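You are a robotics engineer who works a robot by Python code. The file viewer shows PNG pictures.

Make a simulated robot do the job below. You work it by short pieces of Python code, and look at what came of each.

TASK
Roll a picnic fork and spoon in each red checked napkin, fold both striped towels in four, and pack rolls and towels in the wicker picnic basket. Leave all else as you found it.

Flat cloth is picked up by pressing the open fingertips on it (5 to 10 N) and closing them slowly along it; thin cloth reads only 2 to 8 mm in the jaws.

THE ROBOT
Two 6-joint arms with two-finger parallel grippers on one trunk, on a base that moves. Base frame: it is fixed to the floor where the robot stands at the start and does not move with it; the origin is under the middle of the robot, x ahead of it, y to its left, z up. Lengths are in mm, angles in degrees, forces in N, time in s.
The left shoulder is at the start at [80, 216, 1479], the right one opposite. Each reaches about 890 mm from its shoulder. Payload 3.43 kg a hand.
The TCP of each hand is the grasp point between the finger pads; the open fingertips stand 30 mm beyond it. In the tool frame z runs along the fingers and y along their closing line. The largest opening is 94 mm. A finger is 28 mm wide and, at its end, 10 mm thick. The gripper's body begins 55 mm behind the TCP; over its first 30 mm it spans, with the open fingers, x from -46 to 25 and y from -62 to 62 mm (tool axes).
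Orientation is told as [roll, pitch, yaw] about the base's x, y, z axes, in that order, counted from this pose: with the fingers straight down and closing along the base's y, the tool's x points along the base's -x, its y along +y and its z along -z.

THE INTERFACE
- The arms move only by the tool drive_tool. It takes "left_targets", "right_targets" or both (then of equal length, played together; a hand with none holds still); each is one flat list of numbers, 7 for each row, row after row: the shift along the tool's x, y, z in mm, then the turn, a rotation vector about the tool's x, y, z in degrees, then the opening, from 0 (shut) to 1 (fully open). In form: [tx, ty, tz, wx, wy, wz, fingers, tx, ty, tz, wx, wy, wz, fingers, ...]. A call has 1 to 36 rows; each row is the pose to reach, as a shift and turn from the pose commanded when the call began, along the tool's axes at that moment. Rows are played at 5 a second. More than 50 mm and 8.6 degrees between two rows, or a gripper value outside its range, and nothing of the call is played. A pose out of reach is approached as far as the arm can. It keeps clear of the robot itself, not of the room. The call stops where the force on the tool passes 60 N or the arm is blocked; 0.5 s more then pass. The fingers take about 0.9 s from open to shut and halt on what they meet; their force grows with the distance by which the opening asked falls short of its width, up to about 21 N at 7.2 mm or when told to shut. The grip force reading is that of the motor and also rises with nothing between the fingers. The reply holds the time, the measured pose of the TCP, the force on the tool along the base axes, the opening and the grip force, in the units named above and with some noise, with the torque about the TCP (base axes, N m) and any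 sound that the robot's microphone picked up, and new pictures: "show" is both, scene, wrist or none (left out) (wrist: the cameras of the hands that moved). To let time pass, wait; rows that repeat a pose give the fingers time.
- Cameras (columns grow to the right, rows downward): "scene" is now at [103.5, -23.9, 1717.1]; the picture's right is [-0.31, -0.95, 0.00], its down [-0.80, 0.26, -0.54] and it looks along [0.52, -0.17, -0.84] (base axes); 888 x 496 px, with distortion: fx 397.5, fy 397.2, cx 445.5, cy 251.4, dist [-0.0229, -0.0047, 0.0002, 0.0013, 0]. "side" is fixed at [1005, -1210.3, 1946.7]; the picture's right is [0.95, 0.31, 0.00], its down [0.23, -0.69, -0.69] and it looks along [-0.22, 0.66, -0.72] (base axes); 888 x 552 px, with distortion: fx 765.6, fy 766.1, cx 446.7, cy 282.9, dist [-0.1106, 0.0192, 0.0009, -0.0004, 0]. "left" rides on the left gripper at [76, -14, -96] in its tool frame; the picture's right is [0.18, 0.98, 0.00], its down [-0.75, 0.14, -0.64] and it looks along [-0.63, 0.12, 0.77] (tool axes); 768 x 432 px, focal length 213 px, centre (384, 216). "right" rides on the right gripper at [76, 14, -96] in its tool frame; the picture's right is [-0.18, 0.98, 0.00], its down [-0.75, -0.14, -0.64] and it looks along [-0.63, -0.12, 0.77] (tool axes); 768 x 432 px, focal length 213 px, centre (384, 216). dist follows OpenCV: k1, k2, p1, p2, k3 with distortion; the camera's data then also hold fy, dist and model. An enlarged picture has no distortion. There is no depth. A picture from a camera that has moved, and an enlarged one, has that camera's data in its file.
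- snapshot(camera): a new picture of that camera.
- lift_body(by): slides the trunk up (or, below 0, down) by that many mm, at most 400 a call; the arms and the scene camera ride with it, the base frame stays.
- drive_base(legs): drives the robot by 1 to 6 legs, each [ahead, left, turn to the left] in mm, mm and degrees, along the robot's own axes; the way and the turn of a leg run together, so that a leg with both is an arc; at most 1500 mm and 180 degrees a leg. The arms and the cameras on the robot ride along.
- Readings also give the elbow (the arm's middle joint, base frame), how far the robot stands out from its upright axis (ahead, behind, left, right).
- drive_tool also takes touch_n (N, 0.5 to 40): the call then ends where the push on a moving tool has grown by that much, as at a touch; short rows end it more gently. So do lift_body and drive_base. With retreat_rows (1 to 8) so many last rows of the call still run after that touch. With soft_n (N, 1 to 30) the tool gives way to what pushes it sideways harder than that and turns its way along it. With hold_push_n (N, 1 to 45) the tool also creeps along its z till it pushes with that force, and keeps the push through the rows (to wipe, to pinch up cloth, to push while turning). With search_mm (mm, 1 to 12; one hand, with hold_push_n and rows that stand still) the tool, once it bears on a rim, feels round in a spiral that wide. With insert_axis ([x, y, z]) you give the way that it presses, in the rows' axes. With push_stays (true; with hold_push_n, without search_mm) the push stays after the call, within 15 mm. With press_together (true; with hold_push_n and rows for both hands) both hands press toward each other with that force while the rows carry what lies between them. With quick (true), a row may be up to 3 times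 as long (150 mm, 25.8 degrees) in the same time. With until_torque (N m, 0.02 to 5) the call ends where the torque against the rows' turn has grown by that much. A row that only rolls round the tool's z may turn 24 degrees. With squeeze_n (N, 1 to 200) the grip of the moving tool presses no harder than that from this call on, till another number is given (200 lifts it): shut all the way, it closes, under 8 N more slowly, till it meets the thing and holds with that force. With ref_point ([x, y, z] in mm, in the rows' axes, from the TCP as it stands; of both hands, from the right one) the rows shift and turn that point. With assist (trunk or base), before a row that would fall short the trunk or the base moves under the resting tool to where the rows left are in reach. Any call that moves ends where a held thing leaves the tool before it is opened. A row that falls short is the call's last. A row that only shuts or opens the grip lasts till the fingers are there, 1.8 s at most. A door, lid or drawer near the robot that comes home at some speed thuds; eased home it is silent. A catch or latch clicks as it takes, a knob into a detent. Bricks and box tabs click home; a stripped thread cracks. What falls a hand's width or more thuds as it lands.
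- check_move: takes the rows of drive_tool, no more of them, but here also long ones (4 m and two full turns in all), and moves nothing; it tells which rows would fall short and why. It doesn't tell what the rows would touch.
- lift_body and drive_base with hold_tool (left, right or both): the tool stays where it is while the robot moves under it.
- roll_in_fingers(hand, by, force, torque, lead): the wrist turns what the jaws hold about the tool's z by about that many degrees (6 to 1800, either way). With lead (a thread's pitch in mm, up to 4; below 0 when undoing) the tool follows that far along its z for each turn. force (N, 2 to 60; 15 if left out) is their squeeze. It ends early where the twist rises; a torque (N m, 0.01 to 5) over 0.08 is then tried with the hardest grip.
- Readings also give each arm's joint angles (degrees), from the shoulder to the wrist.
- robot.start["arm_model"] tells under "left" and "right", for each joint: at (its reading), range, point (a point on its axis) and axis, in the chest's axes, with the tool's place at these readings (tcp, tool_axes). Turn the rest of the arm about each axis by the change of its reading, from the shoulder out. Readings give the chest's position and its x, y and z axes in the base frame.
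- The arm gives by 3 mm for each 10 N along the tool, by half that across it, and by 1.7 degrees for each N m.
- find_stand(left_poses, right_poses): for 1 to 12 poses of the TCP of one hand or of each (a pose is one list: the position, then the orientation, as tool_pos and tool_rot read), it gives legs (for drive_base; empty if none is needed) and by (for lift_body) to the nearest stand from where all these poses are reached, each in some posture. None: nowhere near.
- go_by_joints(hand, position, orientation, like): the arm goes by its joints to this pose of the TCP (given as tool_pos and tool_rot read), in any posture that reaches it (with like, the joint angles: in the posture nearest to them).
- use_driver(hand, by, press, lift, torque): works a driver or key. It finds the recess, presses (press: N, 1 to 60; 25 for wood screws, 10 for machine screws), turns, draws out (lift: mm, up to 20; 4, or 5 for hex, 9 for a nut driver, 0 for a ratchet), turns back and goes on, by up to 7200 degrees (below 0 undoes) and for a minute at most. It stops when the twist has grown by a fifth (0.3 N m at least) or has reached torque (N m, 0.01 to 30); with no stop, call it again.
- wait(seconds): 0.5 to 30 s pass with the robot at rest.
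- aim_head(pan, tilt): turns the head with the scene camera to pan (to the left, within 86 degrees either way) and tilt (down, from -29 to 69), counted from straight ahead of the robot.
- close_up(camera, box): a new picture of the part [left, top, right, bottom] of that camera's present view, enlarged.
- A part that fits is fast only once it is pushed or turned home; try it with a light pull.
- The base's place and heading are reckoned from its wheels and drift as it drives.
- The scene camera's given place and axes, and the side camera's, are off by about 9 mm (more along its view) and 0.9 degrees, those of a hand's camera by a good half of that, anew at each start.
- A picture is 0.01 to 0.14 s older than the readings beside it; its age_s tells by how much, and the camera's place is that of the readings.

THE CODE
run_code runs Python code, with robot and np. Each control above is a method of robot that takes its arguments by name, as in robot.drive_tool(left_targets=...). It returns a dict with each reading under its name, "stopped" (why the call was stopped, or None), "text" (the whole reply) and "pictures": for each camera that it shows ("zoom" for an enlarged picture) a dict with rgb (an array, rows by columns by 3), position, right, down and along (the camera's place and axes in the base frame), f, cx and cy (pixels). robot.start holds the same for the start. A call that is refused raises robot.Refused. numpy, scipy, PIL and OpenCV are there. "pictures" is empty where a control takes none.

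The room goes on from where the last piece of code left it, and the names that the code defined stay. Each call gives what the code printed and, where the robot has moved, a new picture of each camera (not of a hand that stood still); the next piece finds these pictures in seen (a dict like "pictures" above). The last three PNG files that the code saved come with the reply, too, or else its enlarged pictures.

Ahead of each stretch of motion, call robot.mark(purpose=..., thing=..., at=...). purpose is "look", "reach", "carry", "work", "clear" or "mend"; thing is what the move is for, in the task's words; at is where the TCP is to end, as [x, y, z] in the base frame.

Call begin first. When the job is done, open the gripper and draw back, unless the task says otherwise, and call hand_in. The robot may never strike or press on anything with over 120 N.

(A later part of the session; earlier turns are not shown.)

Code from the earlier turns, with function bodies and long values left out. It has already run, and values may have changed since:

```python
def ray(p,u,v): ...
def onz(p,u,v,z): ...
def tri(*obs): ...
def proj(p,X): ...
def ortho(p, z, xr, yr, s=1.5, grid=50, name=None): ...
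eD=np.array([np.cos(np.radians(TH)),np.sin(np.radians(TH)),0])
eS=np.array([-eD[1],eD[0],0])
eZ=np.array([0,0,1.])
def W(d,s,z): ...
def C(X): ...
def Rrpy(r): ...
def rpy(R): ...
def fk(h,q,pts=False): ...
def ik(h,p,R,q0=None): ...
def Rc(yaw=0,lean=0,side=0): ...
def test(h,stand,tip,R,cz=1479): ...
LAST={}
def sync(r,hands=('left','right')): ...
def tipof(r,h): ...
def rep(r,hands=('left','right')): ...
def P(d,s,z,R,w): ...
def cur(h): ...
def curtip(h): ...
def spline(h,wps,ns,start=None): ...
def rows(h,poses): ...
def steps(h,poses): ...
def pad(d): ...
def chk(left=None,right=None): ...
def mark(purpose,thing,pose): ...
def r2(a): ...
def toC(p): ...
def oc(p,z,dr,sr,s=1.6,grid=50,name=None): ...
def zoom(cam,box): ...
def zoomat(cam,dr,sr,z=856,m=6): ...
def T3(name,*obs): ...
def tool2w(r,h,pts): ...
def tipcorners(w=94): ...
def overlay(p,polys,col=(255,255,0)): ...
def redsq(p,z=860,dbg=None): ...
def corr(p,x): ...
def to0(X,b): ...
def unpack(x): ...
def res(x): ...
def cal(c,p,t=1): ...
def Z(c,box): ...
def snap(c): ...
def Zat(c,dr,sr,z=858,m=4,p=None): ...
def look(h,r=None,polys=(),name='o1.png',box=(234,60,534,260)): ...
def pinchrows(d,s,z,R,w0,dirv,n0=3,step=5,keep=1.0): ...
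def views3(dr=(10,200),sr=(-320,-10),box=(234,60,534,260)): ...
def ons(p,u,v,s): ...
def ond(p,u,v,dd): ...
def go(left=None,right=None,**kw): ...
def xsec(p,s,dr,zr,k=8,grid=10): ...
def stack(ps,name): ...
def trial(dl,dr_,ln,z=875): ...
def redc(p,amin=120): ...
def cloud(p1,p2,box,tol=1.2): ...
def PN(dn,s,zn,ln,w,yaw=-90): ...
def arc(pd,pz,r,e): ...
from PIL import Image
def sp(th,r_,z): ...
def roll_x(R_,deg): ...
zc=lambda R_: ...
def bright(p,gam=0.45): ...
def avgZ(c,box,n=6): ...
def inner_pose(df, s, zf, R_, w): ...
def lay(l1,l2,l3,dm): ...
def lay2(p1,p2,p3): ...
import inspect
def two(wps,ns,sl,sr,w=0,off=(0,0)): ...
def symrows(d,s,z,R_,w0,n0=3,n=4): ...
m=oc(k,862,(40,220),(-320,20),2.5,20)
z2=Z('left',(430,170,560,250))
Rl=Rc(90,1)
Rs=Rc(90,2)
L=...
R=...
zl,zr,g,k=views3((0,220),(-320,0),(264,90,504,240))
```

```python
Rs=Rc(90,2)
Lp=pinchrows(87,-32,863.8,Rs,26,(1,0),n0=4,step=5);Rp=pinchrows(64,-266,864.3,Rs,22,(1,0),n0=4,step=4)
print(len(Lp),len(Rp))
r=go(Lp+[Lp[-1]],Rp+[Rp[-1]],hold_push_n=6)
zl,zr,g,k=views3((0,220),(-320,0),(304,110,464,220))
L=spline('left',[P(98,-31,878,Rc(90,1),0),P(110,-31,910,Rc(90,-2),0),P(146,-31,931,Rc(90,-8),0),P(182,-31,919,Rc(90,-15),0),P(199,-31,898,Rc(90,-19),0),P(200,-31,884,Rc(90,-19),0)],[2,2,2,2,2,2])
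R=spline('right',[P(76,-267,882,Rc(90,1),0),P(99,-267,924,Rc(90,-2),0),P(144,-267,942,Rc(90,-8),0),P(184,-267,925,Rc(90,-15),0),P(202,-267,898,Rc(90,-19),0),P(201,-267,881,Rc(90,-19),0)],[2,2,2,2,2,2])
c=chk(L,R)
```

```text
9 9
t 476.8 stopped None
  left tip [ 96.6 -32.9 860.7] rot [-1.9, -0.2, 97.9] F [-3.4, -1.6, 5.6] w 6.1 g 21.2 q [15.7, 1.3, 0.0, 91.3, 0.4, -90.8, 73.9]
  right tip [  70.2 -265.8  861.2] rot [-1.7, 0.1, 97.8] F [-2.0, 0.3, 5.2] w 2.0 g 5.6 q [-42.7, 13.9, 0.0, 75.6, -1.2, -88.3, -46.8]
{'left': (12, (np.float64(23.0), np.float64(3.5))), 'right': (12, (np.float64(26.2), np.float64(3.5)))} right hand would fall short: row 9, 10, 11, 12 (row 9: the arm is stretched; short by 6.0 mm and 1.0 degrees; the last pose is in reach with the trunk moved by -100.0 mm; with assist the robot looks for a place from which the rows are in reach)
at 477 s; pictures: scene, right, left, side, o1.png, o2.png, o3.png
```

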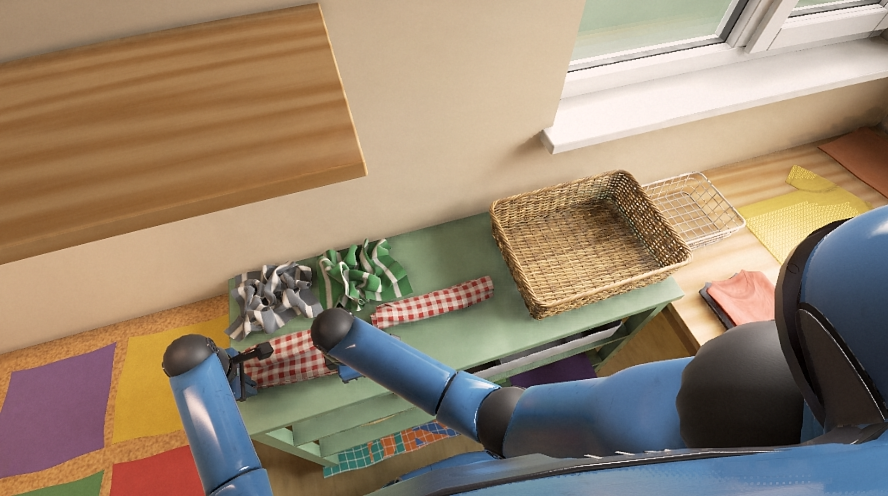

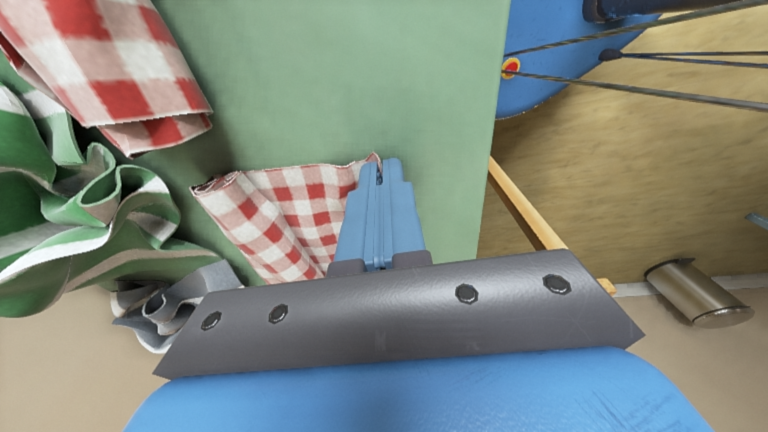

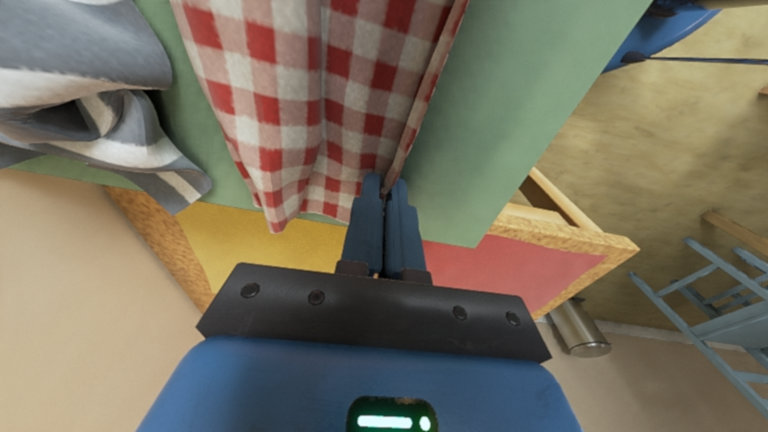

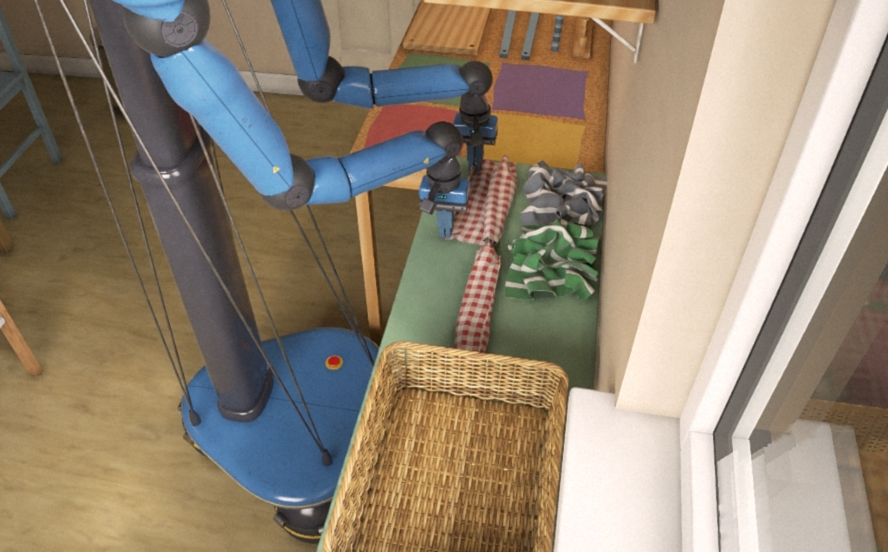

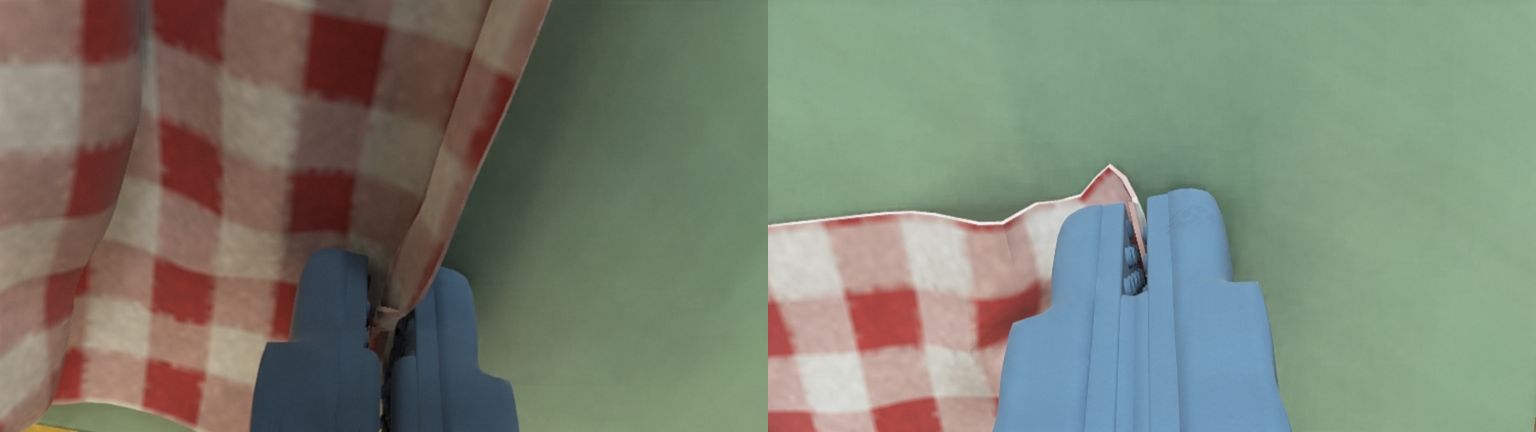

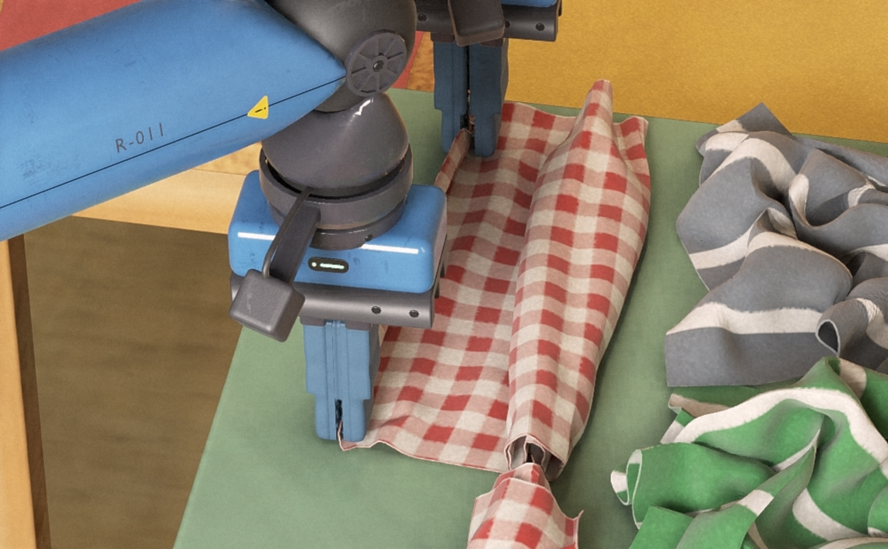

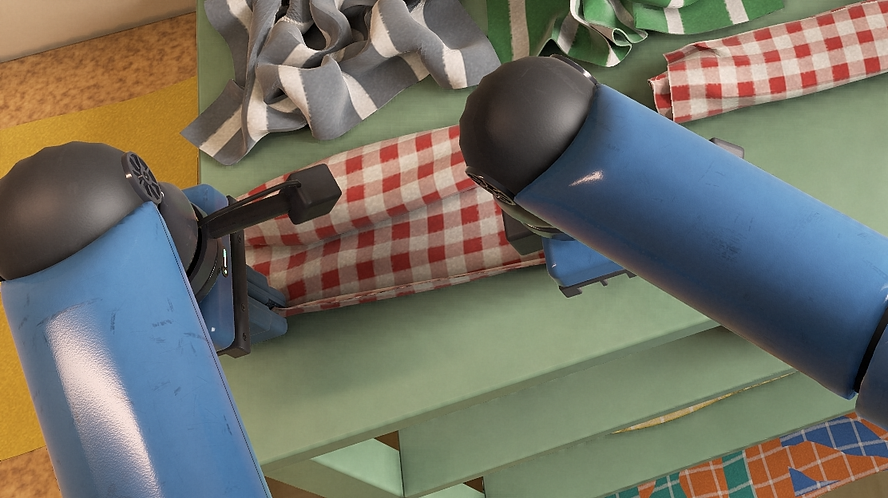

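```python
for lnr in (-13,-10,-7):
    R=spline('right',[P(76,-267,882,Rc(90,1),0),P(99,-267,924,Rc(90,-1),0),P(144,-267,942,Rc(90,lnr*.45),0),P(184,-267,925,Rc(90,lnr*.8),0),P(201,-267,898,Rc(90,lnr),0),P(200,-267,881,Rc(90,lnr),0)],[2,2,2,2,2,2])
    c=chk(L,R)
    if 'every row' in c['text']: break
mark('work','red checked napkin 1: roll, last turn',L[-1])
r=go(L,R)
zl,zr,g,k=views3((60,260),(-320,0),(264,40,564,240))
```

```text
{'left': (12, (np.float64(23.0), np.float64(3.5))), 'right': (12, (np.float64(25.9), np.float64(2.4)))} right hand would fall short: row 10, 11, 12 (row 10: the arm is stretched; short by 4.0 mm and 0.0 degrees; the last pose is in reach with the trunk moved by -150.0 mm; with assist the robot looks for a place from which the rows are in reach)
{'left': (12, (np.float64(23.0), np.float64(3.5))), 'right': (12, (np.float64(25.6), np.float64(1.8)))} right hand would fall short: row 12 (row 12: the arm is stretched; short by 3.0 mm and 0.0 degrees; the last pose is in reach with the trunk moved by -150.0 mm; with assist the robot looks for a place from which the rows are in reach)
{'left': (12, (np.float64(23.0), np.float64(3.5))), 'right': (12, (np.float64(25.2), np.float64(1.2)))} every row is in reach
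t 479.6 stopped None
  left tip [199.  -31.5 884. ] rot [18.9, 0.1, 97.8] F [1.6, -0.7, -0.3] w 5.5 g 20.8 q [10.5, 35.5, 0.0, 43.2, -3.5, -97.2, 79.1]
  right tip [ 199.8 -267.4  881.2] rot [6.9, 0.0, 97.9] F [1.3, 1.0, -0.7] w 1.8 g 5.5 q [-31.2, 42.9, 0.0, 30.9, 3.7, -79.6, -59.3]
at 480 s; pictures: scene, right, left, side, o1.png, o2.png, o3.png
```

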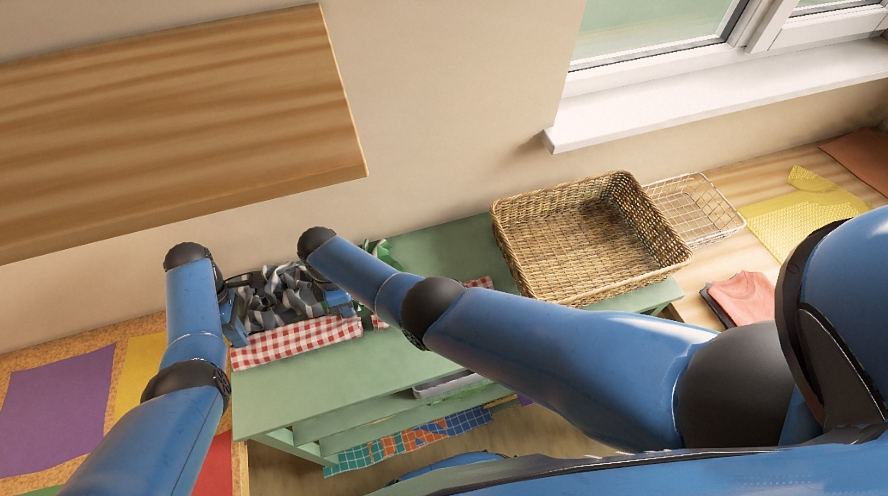

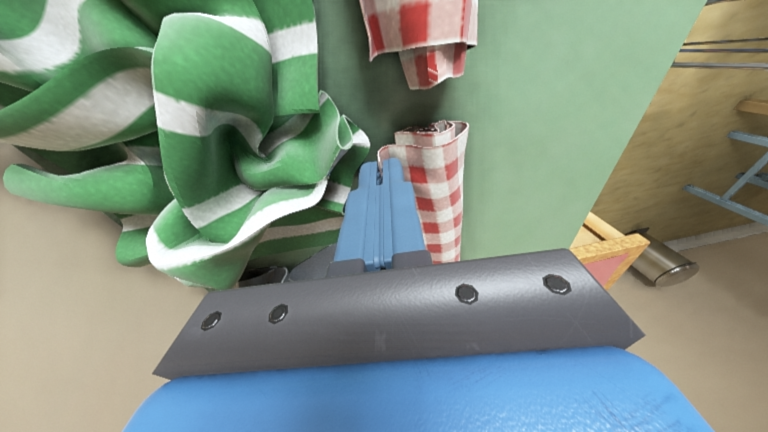

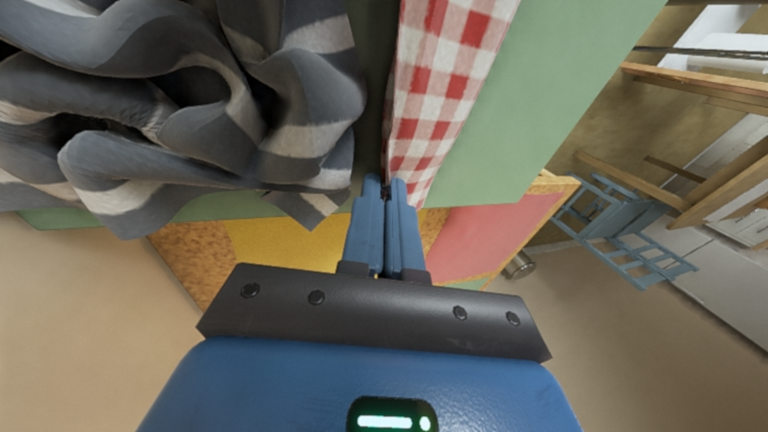

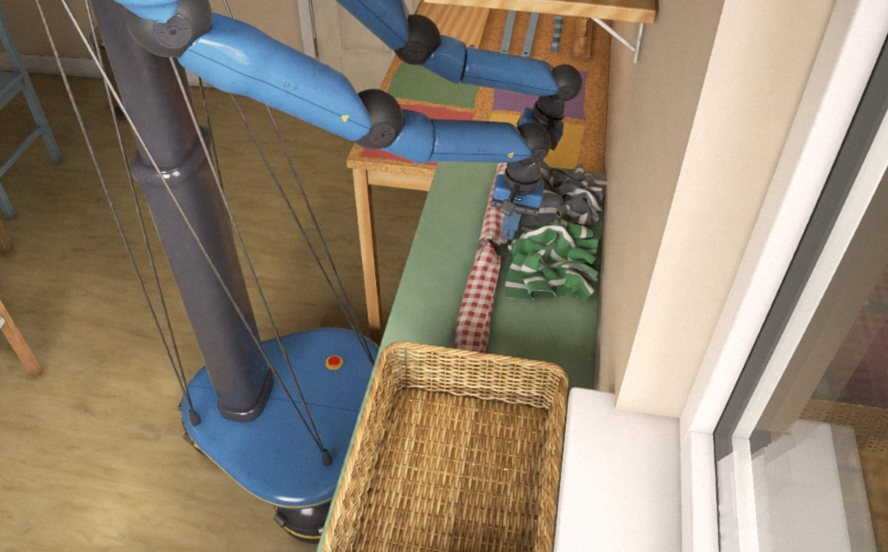

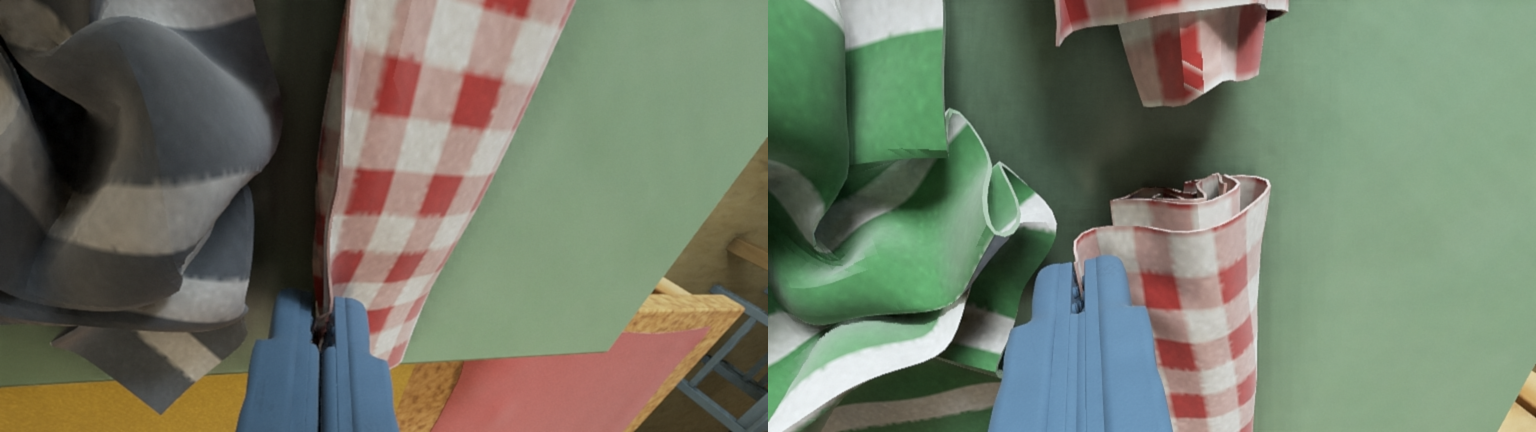

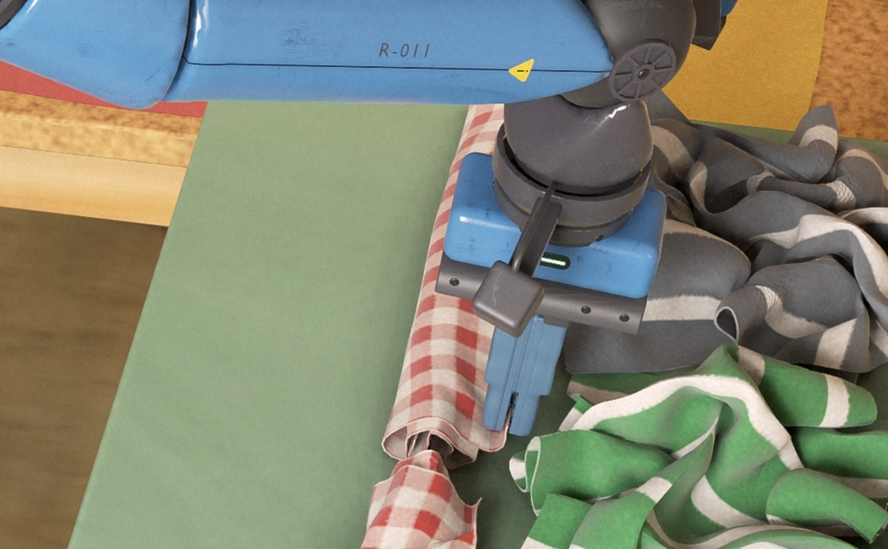

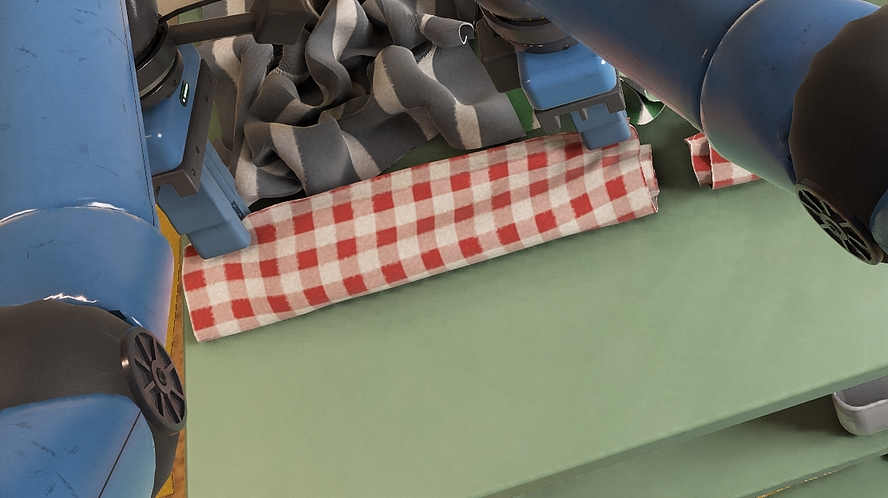

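```python
RlL=Rc(90,-19);RlR=Rc(90,-7)
L=spline('left',[P(200,-31,876,RlL,0)],[1])+[P(200,-31,876,RlL,14)]
R=spline('right',[P(197,-268,874,RlR,0)],[1])+[P(197,-268,874,RlR,14)]
L+=spline('left',[P(209,-31,902,RlL,16),P(185,-28,935,Rc(90,-4),30)],[2,3],start=L[-1])
R+=spline('right',[P(200,-268,902,RlR,16),P(180,-272,935,Rc(90,0),30)],[2,3],start=R[-1])
c=chk(L,R)
mark('clear','roll 1',L[-1])
r=go(L,R)
zl,zr,g,k=views3((100,400),(-450,20),(184,20,584,260))
```

```text
{'left': (7, (np.float64(19.0), np.float64(5.0))), 'right': (7, (np.float64(15.3), np.float64(2.3)))} every row is in reach
t 483.0 stopped None
  left tip [183.3 -28.3 935.5] rot [3.9, 0.2, 97.7] F [-0.1, -0.3, -1.1] w 30.6 g 0.0 q [12.7, 19.0, 0.0, 81.5, -0.7, -104.3, 76.6]
  right tip [ 179.8 -272.8  935.2] rot [0.0, 0.1, 97.8] F [0.7, -0.3, -1.1] w 29.8 g 0.0 q [-33.4, 28.7, 0.0, 66.3, 0.0, -95.2, -56.1]
at 483 s; pictures: scene, right, left, side, o1.png, o2.png, o3.png
```

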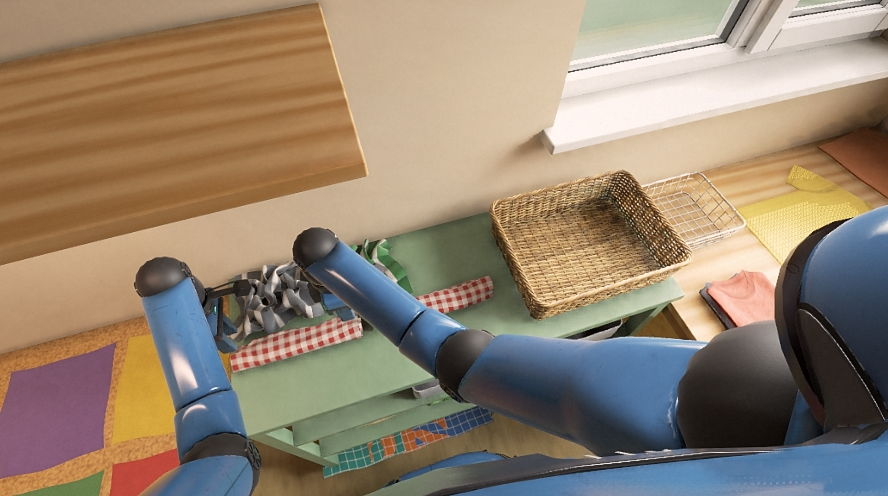

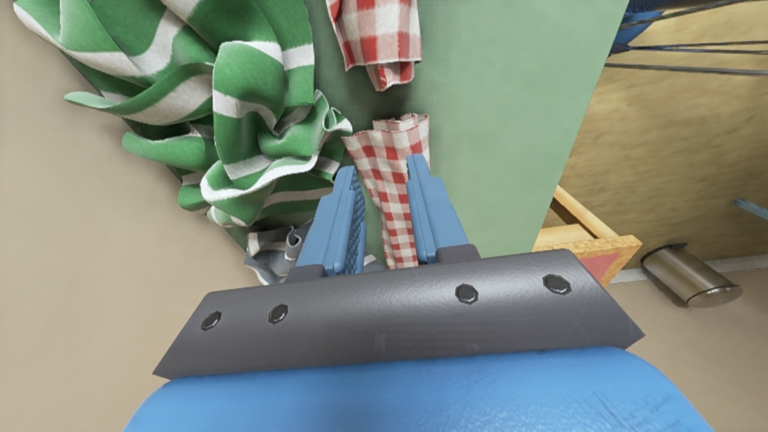

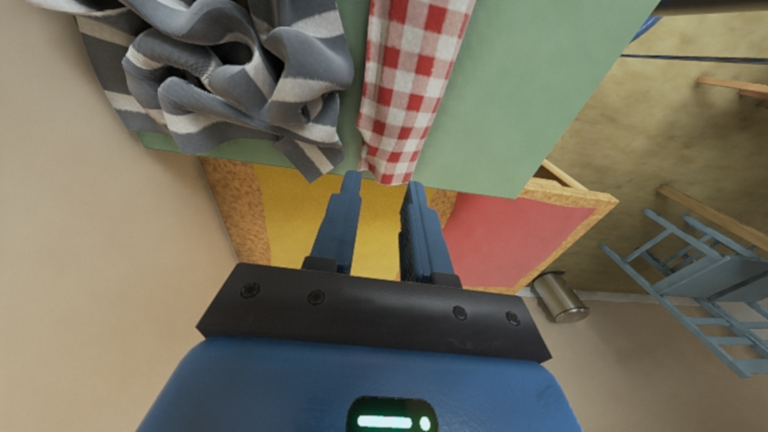

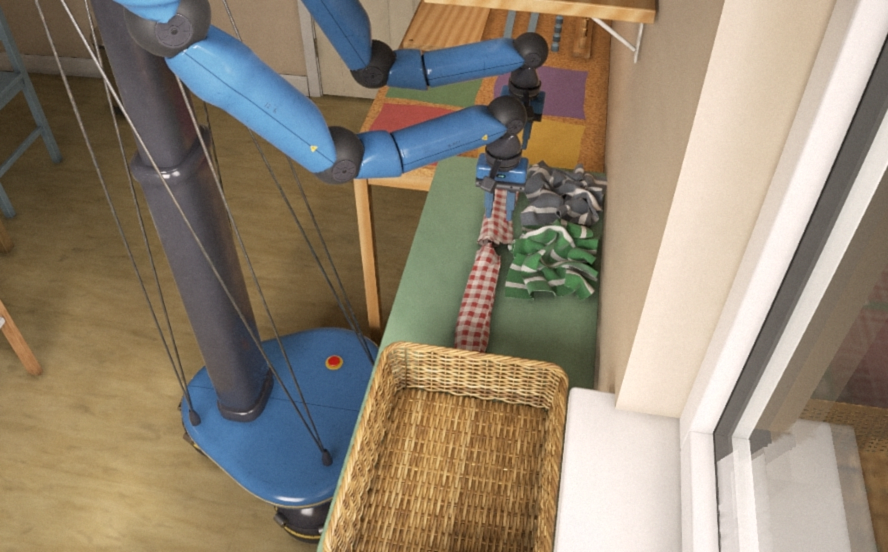

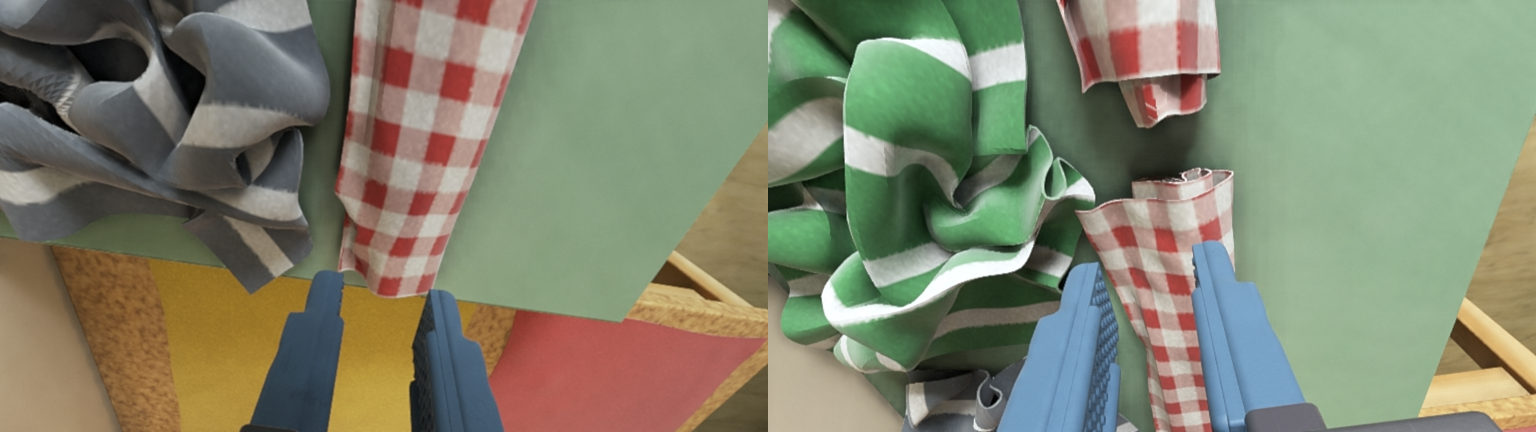

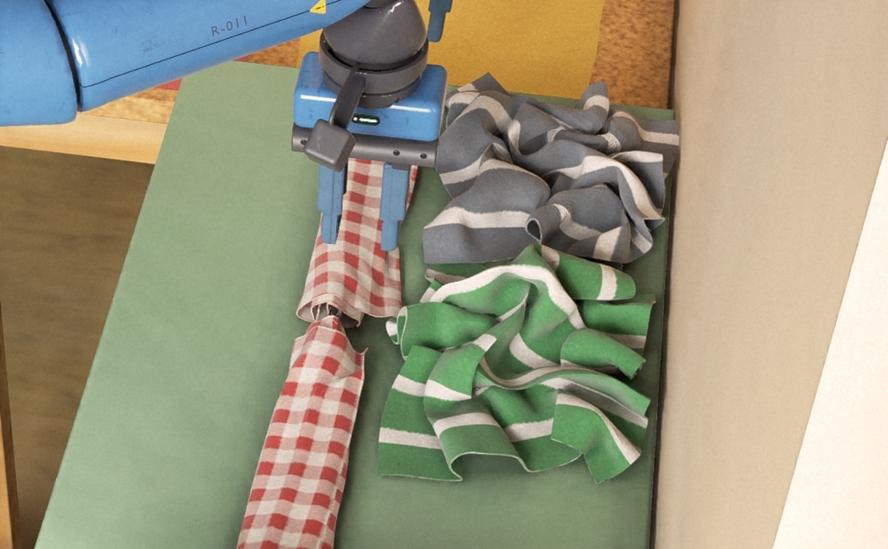

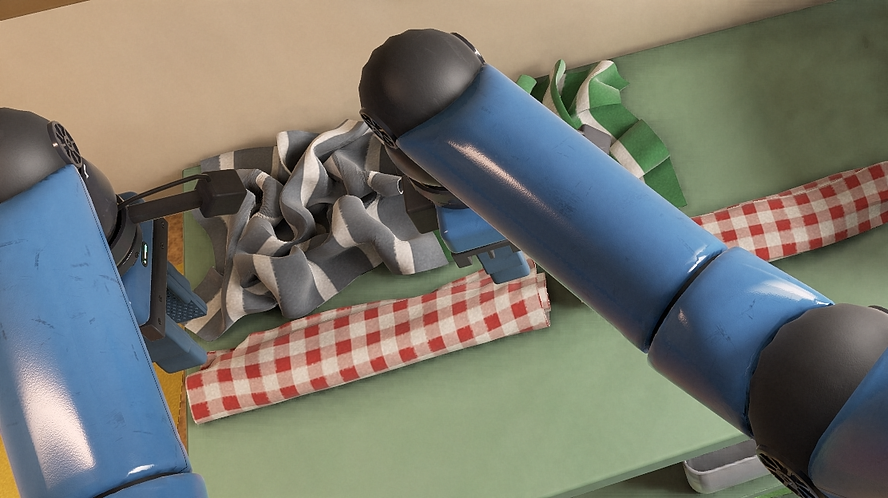

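```python
gg=avgZ('side',[495,215,615,305],4);Image.fromarray(gg['rgb']).save('o1.png')
gy=avgZ('side',[505,152,620,235],4);Image.fromarray(bright(gy,0.7)).save('o2.png')
zr=Z('right',(0,0,380,240));Image.fromarray(zr['rgb']).save('o3.png')
```

```text
at 483 s; pictures: o1.png, o2.png, o3.png
```

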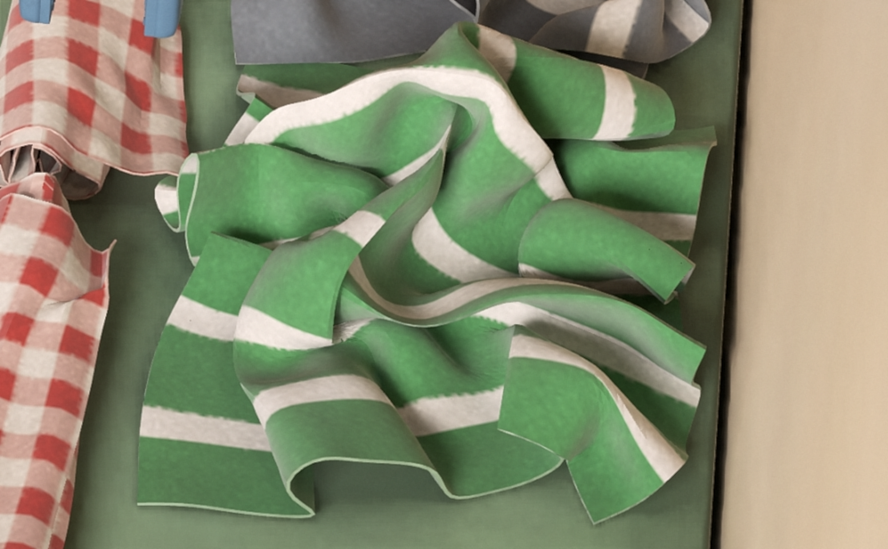

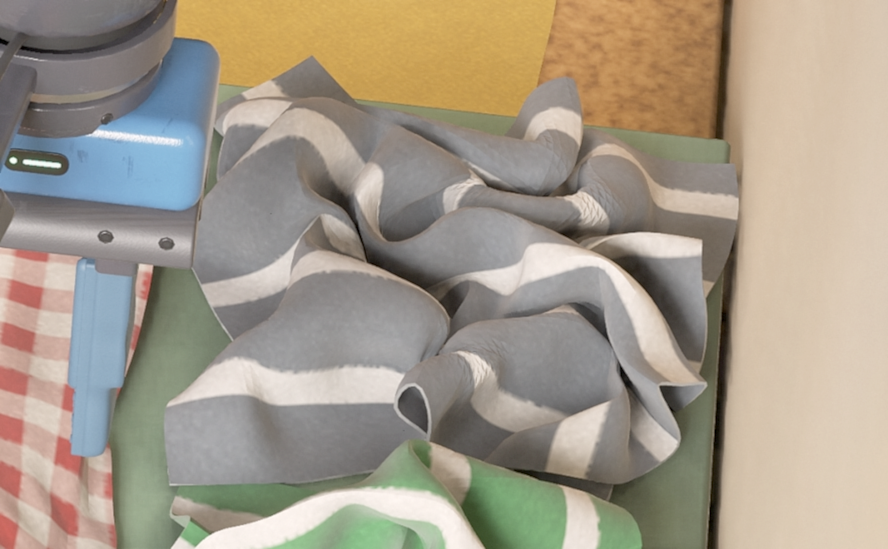

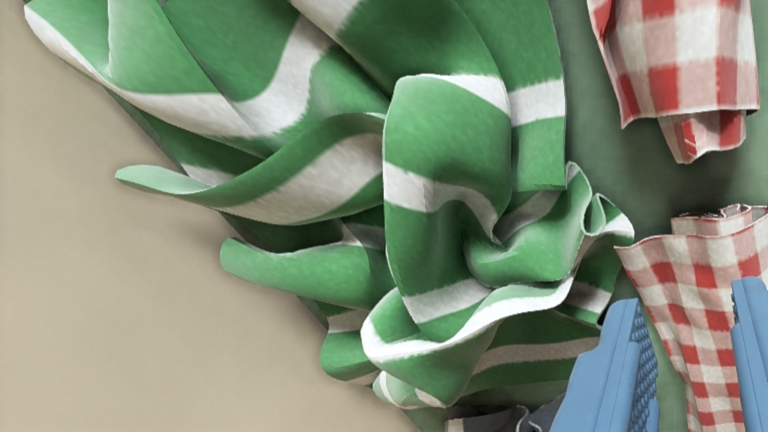

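```python
zl=avgZ('left',(230,60,400,200),3);Image.fromarray(bright(zl,0.6)).save('o1.png')
kk=Zat('scene',(190,300),(-240,30),z=[860,890]);Image.fromarray(bright(kk,0.7)).save('o2.png')
ml=oc(zl,863,(180,300),(-90,30),4,20);mk=oc(kk,863,(180,300),(-240,30),4,20)
Image.fromarray(np.hstack([(255*(ml/255.)**0.6).astype(np.uint8),mk])).save('o3.png')
am=robot.start['arm_model']
for j in am['left'] if isinstance(am['left'],list) else am['left'].items(): print(j)
```

```text
('at', [-24.2, 21.82, 0.0, 87.66, -0.02, -109.5, 24.2])
('range', [[-107.0, 107.0], [-66.0, 124.0], [0.0, 0.0], [2.0, 147.0], [-164.0, 164.0], [-115.0, 115.0], [-172.0, 172.0]])
('point', [[79.6, 215.8, 102.1], [79.6, 215.7, 0.2], [116.5, 199.2, -100.7], [233.9, 146.4, -322.5], [332.5, 102.1, -323.4], [518.2, 18.6, -251.4], [518.2, 18.6, -321.4]])
('axis', [[-0.0003, 0.0001, 1.0], [-0.41, -0.9121, 0.0], [0.0, 0.0, 0.0], [-0.41, -0.9121, 0.0], [-0.8598, 0.3865, -0.3337], [-0.4099, -0.9121, -0.0003], [-0.0001, -0.0003, 1.0]])
('slides', [False, False, False, False, False, False, False])
('tcp', [518.2, 18.7, -456.4])
('tool_axes', [[-1.0, 0.0, -0.0001], [0.0, 1.0, 0.0003], [0.0001, 0.0003, -1.0]])
at 483 s; pictures: o1.png, o2.png, o3.png
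```

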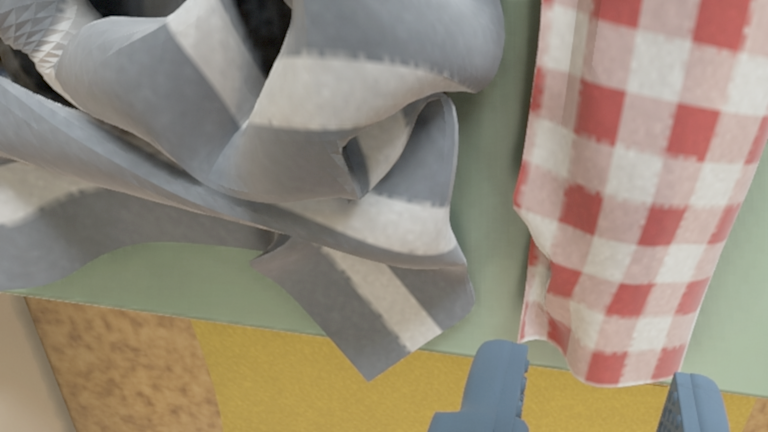

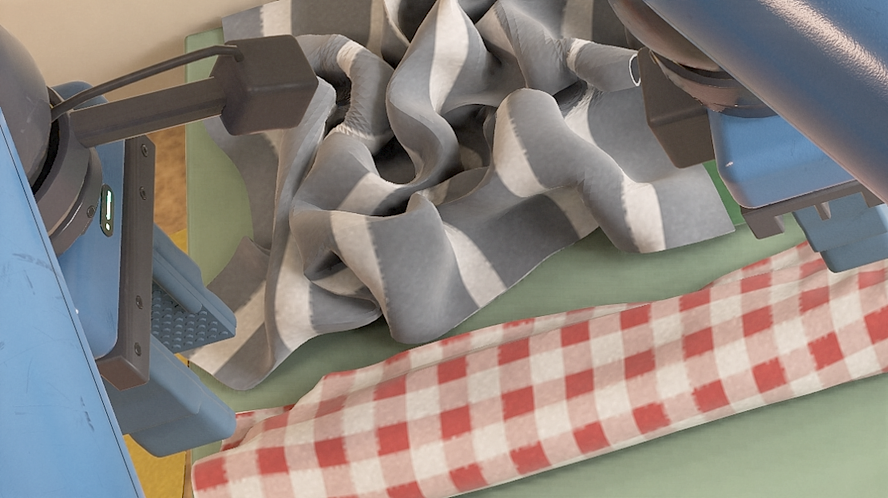

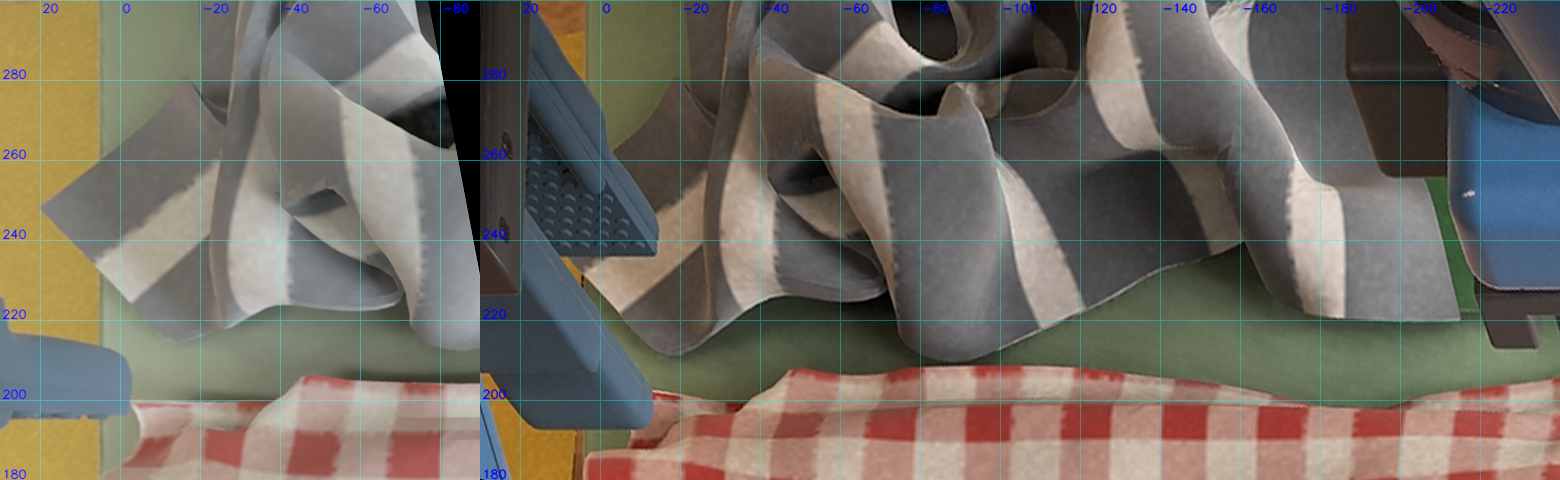

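```python
from scipy.optimize import least_squares
print([k_ for k_ in LAST.keys() if 'chest' in k_ or 'base' in k_ or 'elbow' in k_ or 'stand' in k_])
for k_ in LAST:
    if 'chest' in k_ or 'base' in k_ or 'elbow' in k_ or 'stand' in k_ or 'out' in k_: print(k_,LAST[k_])
print('fk' in globals(),'ik' in globals())
```

```text
['left_elbow', 'right_elbow', 'stands out', 'chest position', 'chest axes']
left_elbow [438.0, 56.0, 1148.0]
right_elbow [512.0, -288.0, 1179.0]
stands out [590.0, 400.0, 360.0, 370.0]
chest position [246.8, -223.3, 1478.9]
chest axes [[0.9896, 0.1439, 0.0002], [-0.1439, 0.9896, 0.0], [-0.0002, 0.0, 1.0]]
left joints allow a turn about the tool's z of [240.0, -90.0]
right joints allow a turn about the tool's z of [220.0, -110.0]
True True
at 483 s; pictures: none, as the robot has not moved
```

```python
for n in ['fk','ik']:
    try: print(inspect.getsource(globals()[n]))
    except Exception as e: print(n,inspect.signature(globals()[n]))
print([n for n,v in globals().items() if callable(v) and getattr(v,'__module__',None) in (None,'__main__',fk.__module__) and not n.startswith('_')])
print(C(LAST['chest position']))
```

```text
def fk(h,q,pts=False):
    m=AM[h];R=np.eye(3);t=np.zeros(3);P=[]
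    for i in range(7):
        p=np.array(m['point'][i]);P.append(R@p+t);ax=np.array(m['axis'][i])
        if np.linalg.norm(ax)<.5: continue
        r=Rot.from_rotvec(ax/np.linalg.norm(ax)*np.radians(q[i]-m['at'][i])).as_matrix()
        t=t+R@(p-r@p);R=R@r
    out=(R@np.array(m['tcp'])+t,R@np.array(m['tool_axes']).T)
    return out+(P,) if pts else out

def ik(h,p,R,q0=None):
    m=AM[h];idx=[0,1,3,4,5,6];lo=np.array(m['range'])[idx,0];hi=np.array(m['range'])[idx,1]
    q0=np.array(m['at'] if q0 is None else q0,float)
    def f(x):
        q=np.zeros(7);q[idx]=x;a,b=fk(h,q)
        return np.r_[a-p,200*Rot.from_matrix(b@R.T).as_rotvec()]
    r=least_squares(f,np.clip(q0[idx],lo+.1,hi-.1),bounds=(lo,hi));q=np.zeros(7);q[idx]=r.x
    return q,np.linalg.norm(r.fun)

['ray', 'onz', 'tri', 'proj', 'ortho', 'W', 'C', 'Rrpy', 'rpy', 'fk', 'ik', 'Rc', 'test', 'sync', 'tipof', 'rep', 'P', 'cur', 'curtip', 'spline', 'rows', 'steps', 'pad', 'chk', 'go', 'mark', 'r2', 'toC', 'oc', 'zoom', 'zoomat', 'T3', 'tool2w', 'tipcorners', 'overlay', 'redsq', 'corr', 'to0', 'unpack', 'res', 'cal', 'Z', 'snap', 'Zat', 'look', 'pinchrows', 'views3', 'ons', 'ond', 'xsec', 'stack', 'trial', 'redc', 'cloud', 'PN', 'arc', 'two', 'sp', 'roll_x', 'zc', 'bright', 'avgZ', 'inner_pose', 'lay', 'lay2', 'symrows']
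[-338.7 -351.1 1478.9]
at 483 s; pictures: none, as the robot has not moved
```

```python
def chestT(dz=0,dd=0,ds=0):
    return np.array(LAST['chest position'])+dz*eZ+dd*eD+ds*eS,np.array(LAST['chest axes']).T
def armq(h,pose,dz=0,dd=0,ds=0,q0=None):
    c,A=chestT(dz,dd,ds)
    q0=LAST[h+'_joint angles'] if q0 is None else q0
    q,e=ik(h,A.T@(pose[0]-c),A.T@pose[1],q0)
    _,_,Pp=fk(h,q,True)
    return q,e,[C(c+A@p) for p in Pp]
np.set_printoptions(suppress=True,precision=1,linewidth=160)
for dz in (0,-110):
    print('dz',dz)
    for h,ss in (('left',-10),('right',-340)):
        for d,z,ln in [(230,1140,45),(130,1150,35),(130,1150,50),(130,1110,30),(60,1040,18),(10,990,10),(10,990,4),(125,872,-20)]:
            q,e,Pp=armq(h,P(d,ss,z,Rc(90,ln),0),dz)
            print(h,(d,z,ln),'err',round(e,1),q.round(),'wrist',Pp[5].round(),'elbow',Pp[3].round())
    q,e,Pp=armq('right',P(230,-198,862,Rc(90,3),0),dz);print('pick',e,q)
```

```text
dz 0
left (230, 1140, 45) err 0.0 [ 21.   8.   0. 124.  15. -88.  74.] wrist [  64.  -10. 1306.] elbow [-182. -104. 1125.]
left (130, 1150, 35) err 0.0 [  26.    3.    0.  138.   15. -108.   73.] wrist [  -5.  -10. 1343.] elbow [-210. -110. 1119.]
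left (130, 1150, 50) err 0.0 [ 30.  -8.   0. 140.  23. -87.  68.] wrist [ -50.  -10. 1301.] elbow [-274. -142. 1115.]
left (130, 1110, 30) err 0.0 [  24.    2.    0.  133.   12. -106.   72.] wrist [  13.  -10. 1314.] elbow [-217. -115. 1118.]
left (60, 1040, 18) err 0.0 [  26.   -7.    0.  131.    8. -108.   67.] wrist [ -13.  -10. 1264.] elbow [-265. -137. 1115.]
left (10, 990, 10) err 0.0 [  28.  -12.    0.  128.    5. -107.   63.] wrist [ -31.  -10. 1221.] elbow [-296. -154. 1117.]
left (10, 990, 4) err 0.0 [  26.   -9.    0.  125.    2. -113.   65.] wrist [  -6.  -10. 1224.] elbow [-276. -142. 1115.]
left (125, 872, -20) err 0.0 [  15.   22.    0.   63.   -5. -104.   75.] wrist [ 205.  -10. 1093.] elbow [ -97.  -91. 1157.]
right (230, 1140, 45) err 0.0 [-35.  14.   0. 115. -24. -90. -63.] wrist [  64. -340. 1306.] elbow [-157. -496. 1136.]
right (130, 1150, 35) err 0.0 [ -41.   10.    0.  128.  -24. -109.  -62.] wrist [  -5. -340. 1343.] elbow [-182. -499. 1129.]
right (130, 1150, 50) err 0.0 [-47.   1.   0. 130. -34. -92. -57.] wrist [ -50. -340. 1301.] elbow [-227. -533. 1118.]
right (130, 1110, 30) err 0.0 [ -39.    9.    0.  124.  -20. -108.  -60.] wrist [  13. -340. 1314.] elbow [-186. -507. 1127.]
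right (60, 1040, 18) err 0.0 [ -42.    2.    0.  122.  -13. -110.  -53.] wrist [ -13. -340. 1264.] elbow [-222. -533. 1118.]
right (10, 990, 10) err 0.0 [ -44.   -3.    0.  119.   -7. -109.  -48.] wrist [ -31. -340. 1221.] elbow [-244. -553. 1115.]
right (10, 990, 4) err 0.0 [ -42.   -0.    0.  116.   -3. -113.  -49.] wrist [  -6. -340. 1224.] elbow [-230. -542. 1117.]
right (125, 872, -20) err 0.0 [-26.  29.   0.  52.   9. -99. -64.] wrist [ 205. -340. 1093.] elbow [ -71. -475. 1179.]
pick 21.865381578801514 [-37.3  51.    0.   12.5  -2.  -57.2 -51.3]
dz -110
left (230, 1140, 45) err 0.0 [  21.   21.    0.  131.   15. -108.   80.] wrist [  64.  -10. 1306.] elbow [-107.  -76. 1044.]
left (130, 1150, 35) err 38.6 [  27.   12.    0.  146.   19. -115.   78.] wrist [ -24.  -14. 1302.] elbow [-161.  -84. 1022.]
left (130, 1150, 50) err 11.3 [  31.   11.    0.  147.   27. -112.   78.] wrist [ -40.    0. 1301.] elbow [-170.  -80. 1021.]
left (130, 1110, 30) err 33.8 [  25.   10.    0.  142.   15. -115.   76.] wrist [  -6.  -15. 1280.] elbow [-172.  -93. 1018.]
left (60, 1040, 18) err 39.9 [  26.   -3.    0.  144.   10. -115.   70.] wrist [ -41.  -23. 1230.] elbow [-244. -126. 1005.]
left (10, 990, 10) err 36.7 [  28.  -10.    0.  143.    6. -115.   65.] wrist [ -59.  -26. 1195.] elbow [-286. -148. 1006.]
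left (10, 990, 4) err 53.0 [  26.  -10.    0.  141.    2. -115.   65.] wrist [ -49.  -31. 1188.] elbow [-284. -146. 1006.]
left (125, 872, -20) err 38.4 [  14.   19.    0.   85.   -6. -115.   73.] wrist [ 192.  -14. 1074.] elbow [-115.  -96. 1038.]
right (230, 1140, 45) err 0.0 [ -35.   26.    0.  122.  -25. -107.  -71.] wrist [  64. -340. 1306.] elbow [-101. -456. 1059.]
right (130, 1150, 35) err 35.1 [ -43.   19.    0.  135.  -29. -115.  -70.] wrist [ -21. -345. 1308.] elbow [-146. -462. 1038.]
right (130, 1150, 50) err 0.0 [ -47.   16.    0.  138.  -37. -111.  -70.] wrist [ -50. -340. 1301.] elbow [-165. -466. 1031.]
right (130, 1110, 30) err 31.8 [ -40.   16.    0.  132.  -24. -115.  -67.] wrist [  -3. -347. 1284.] elbow [-152. -476. 1032.]
right (60, 1040, 18) err 42.3 [ -43.    5.    0.  134.  -15. -115.  -57.] wrist [ -36. -359. 1229.] elbow [-207. -519. 1011.]
right (10, 990, 10) err 40.8 [ -45.   -2.    0.  134.   -9. -115.  -50.] wrist [ -54. -363. 1192.] elbow [-238. -547. 1006.]
right (10, 990, 4) err 54.5 [ -42.   -1.    0.  132.   -3. -115.  -50.] wrist [ -39. -369. 1188.] elbow [-235. -546. 1006.]
right (125, 872, -20) err 20.0 [ -26.   26.    0.   74.   10. -115.  -61.] wrist [ 204. -341. 1082.] elbow [ -83. -481. 1061.]
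pick 4.659191259196487e-13 [-37.3  45.4   0.   43.2  -1.8 -86.2 -52.1]
at 483 s; pictures: none, as the robot has not moved
```

```python
for dz in (-30,-45,-60,-75):
    q,e,Pp=armq('right',P(229,-191,858,Rc(90,3),0),dz);q2,e2,_=armq('left',P(247,-4,905,Rc(90,0),0),dz);q3,e3,_=armq('left',cur('left'),dz);print(dz,round(e,1),q,round(e2,1),q2,round(e3,1),q3)
```

```text
-30 13.5 [-37.9  53.2   0.   12.5  -2.  -60.9 -50.8] 0.0 [ 14.   28.4   0.   66.9  -0.  -95.3  75.6] 0.0 [  12.5   19.9    0.    85.4   -1.  -109.3   76.7]
-45 7.7 [-37.9  54.5   0.   12.5  -2.  -63.2 -50.8] 0.0 [ 14.   28.4   0.   69.6  -0.  -97.9  75.6] 0.0 [  12.5   20.3    0.    87.5   -1.  -111.8   76.7]
-60 2.2 [-37.9  55.7   0.   12.5  -2.  -65.5 -50.9] 0.0 [  14.    28.5    0.    72.1   -0.  -100.6   75.6] 0.0 [  12.5   20.9    0.    89.5   -1.  -114.2   76.6]
-75 0.0 [-37.9  51.    0.   25.1  -1.9 -73.7 -51.1] 0.0 [  14.    28.7    0.    74.3   -0.  -103.1   75.6] 6.4 [  12.5   20.9    0.    91.5   -1.  -115.    76.6]
at 483 s; pictures: none, as the robot has not moved
```

```python
RsL=Rc(90,1);RsR=Rc(90,3)
L=spline('left',[P(247,-4,980,RsL,30)],[4]);R=spline('right',[P(229,-191,978,RsR,22)],[4])
c=chk(L,R)
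mark('reach','grey striped towel: near corners',P(229,-191,862,RsR,22))
r=go(L,R)
r=robot.lift_body(by=-85);sync(r);rep(r);print(C(r['chest position']))
zl,zr,g,k=views3((190,330),(-260,30),(284,90,484,240))
```

```text
{'left': (4, (np.float64(19.6), np.float64(1.2))), 'right': (4, (np.float64(25.8), np.float64(0.8)))} every row is in reach
t 484.4 stopped None
  left tip [245.6  -4.4 980.4] rot [-1.0, 0.1, 97.7] F [0.8, -1.0, 0.3] w 30.6 g 0.0 q [14.1, 27.6, 0.0, 76.4, 0.4, -103.0, 75.3]
  right tip [ 229.1 -191.4  977.9] rot [-3.1, 0.2, 97.8] F [0.7, -0.5, -0.4] w 21.8 g 0.1 q [-38.0, 46.0, 0.0, 43.3, -2.1, -87.0, -51.4]
t 486.0 stopped None
  left tip [245.8  -4.4 896.4] rot [-1.1, 0.1, 97.7] F [-0.4, -0.5, -1.0] w 30.6 g 0.1 q [14.2, 27.6, 0.0, 76.5, 0.4, -103.1, 75.3]
  right tip [ 228.9 -191.3  893. ] rot [-3.1, 0.2, 97.8] F [-1.3, -0.6, -1.9] w 21.8 g 0.0 q [-38.0, 46.0, 0.0, 43.4, -2.1, -87.0, -51.4]
[-338.  -350.9 1393.8]
at 486 s; pictures: scene, right, left, side, o1.png, o2.png, o3.png
```

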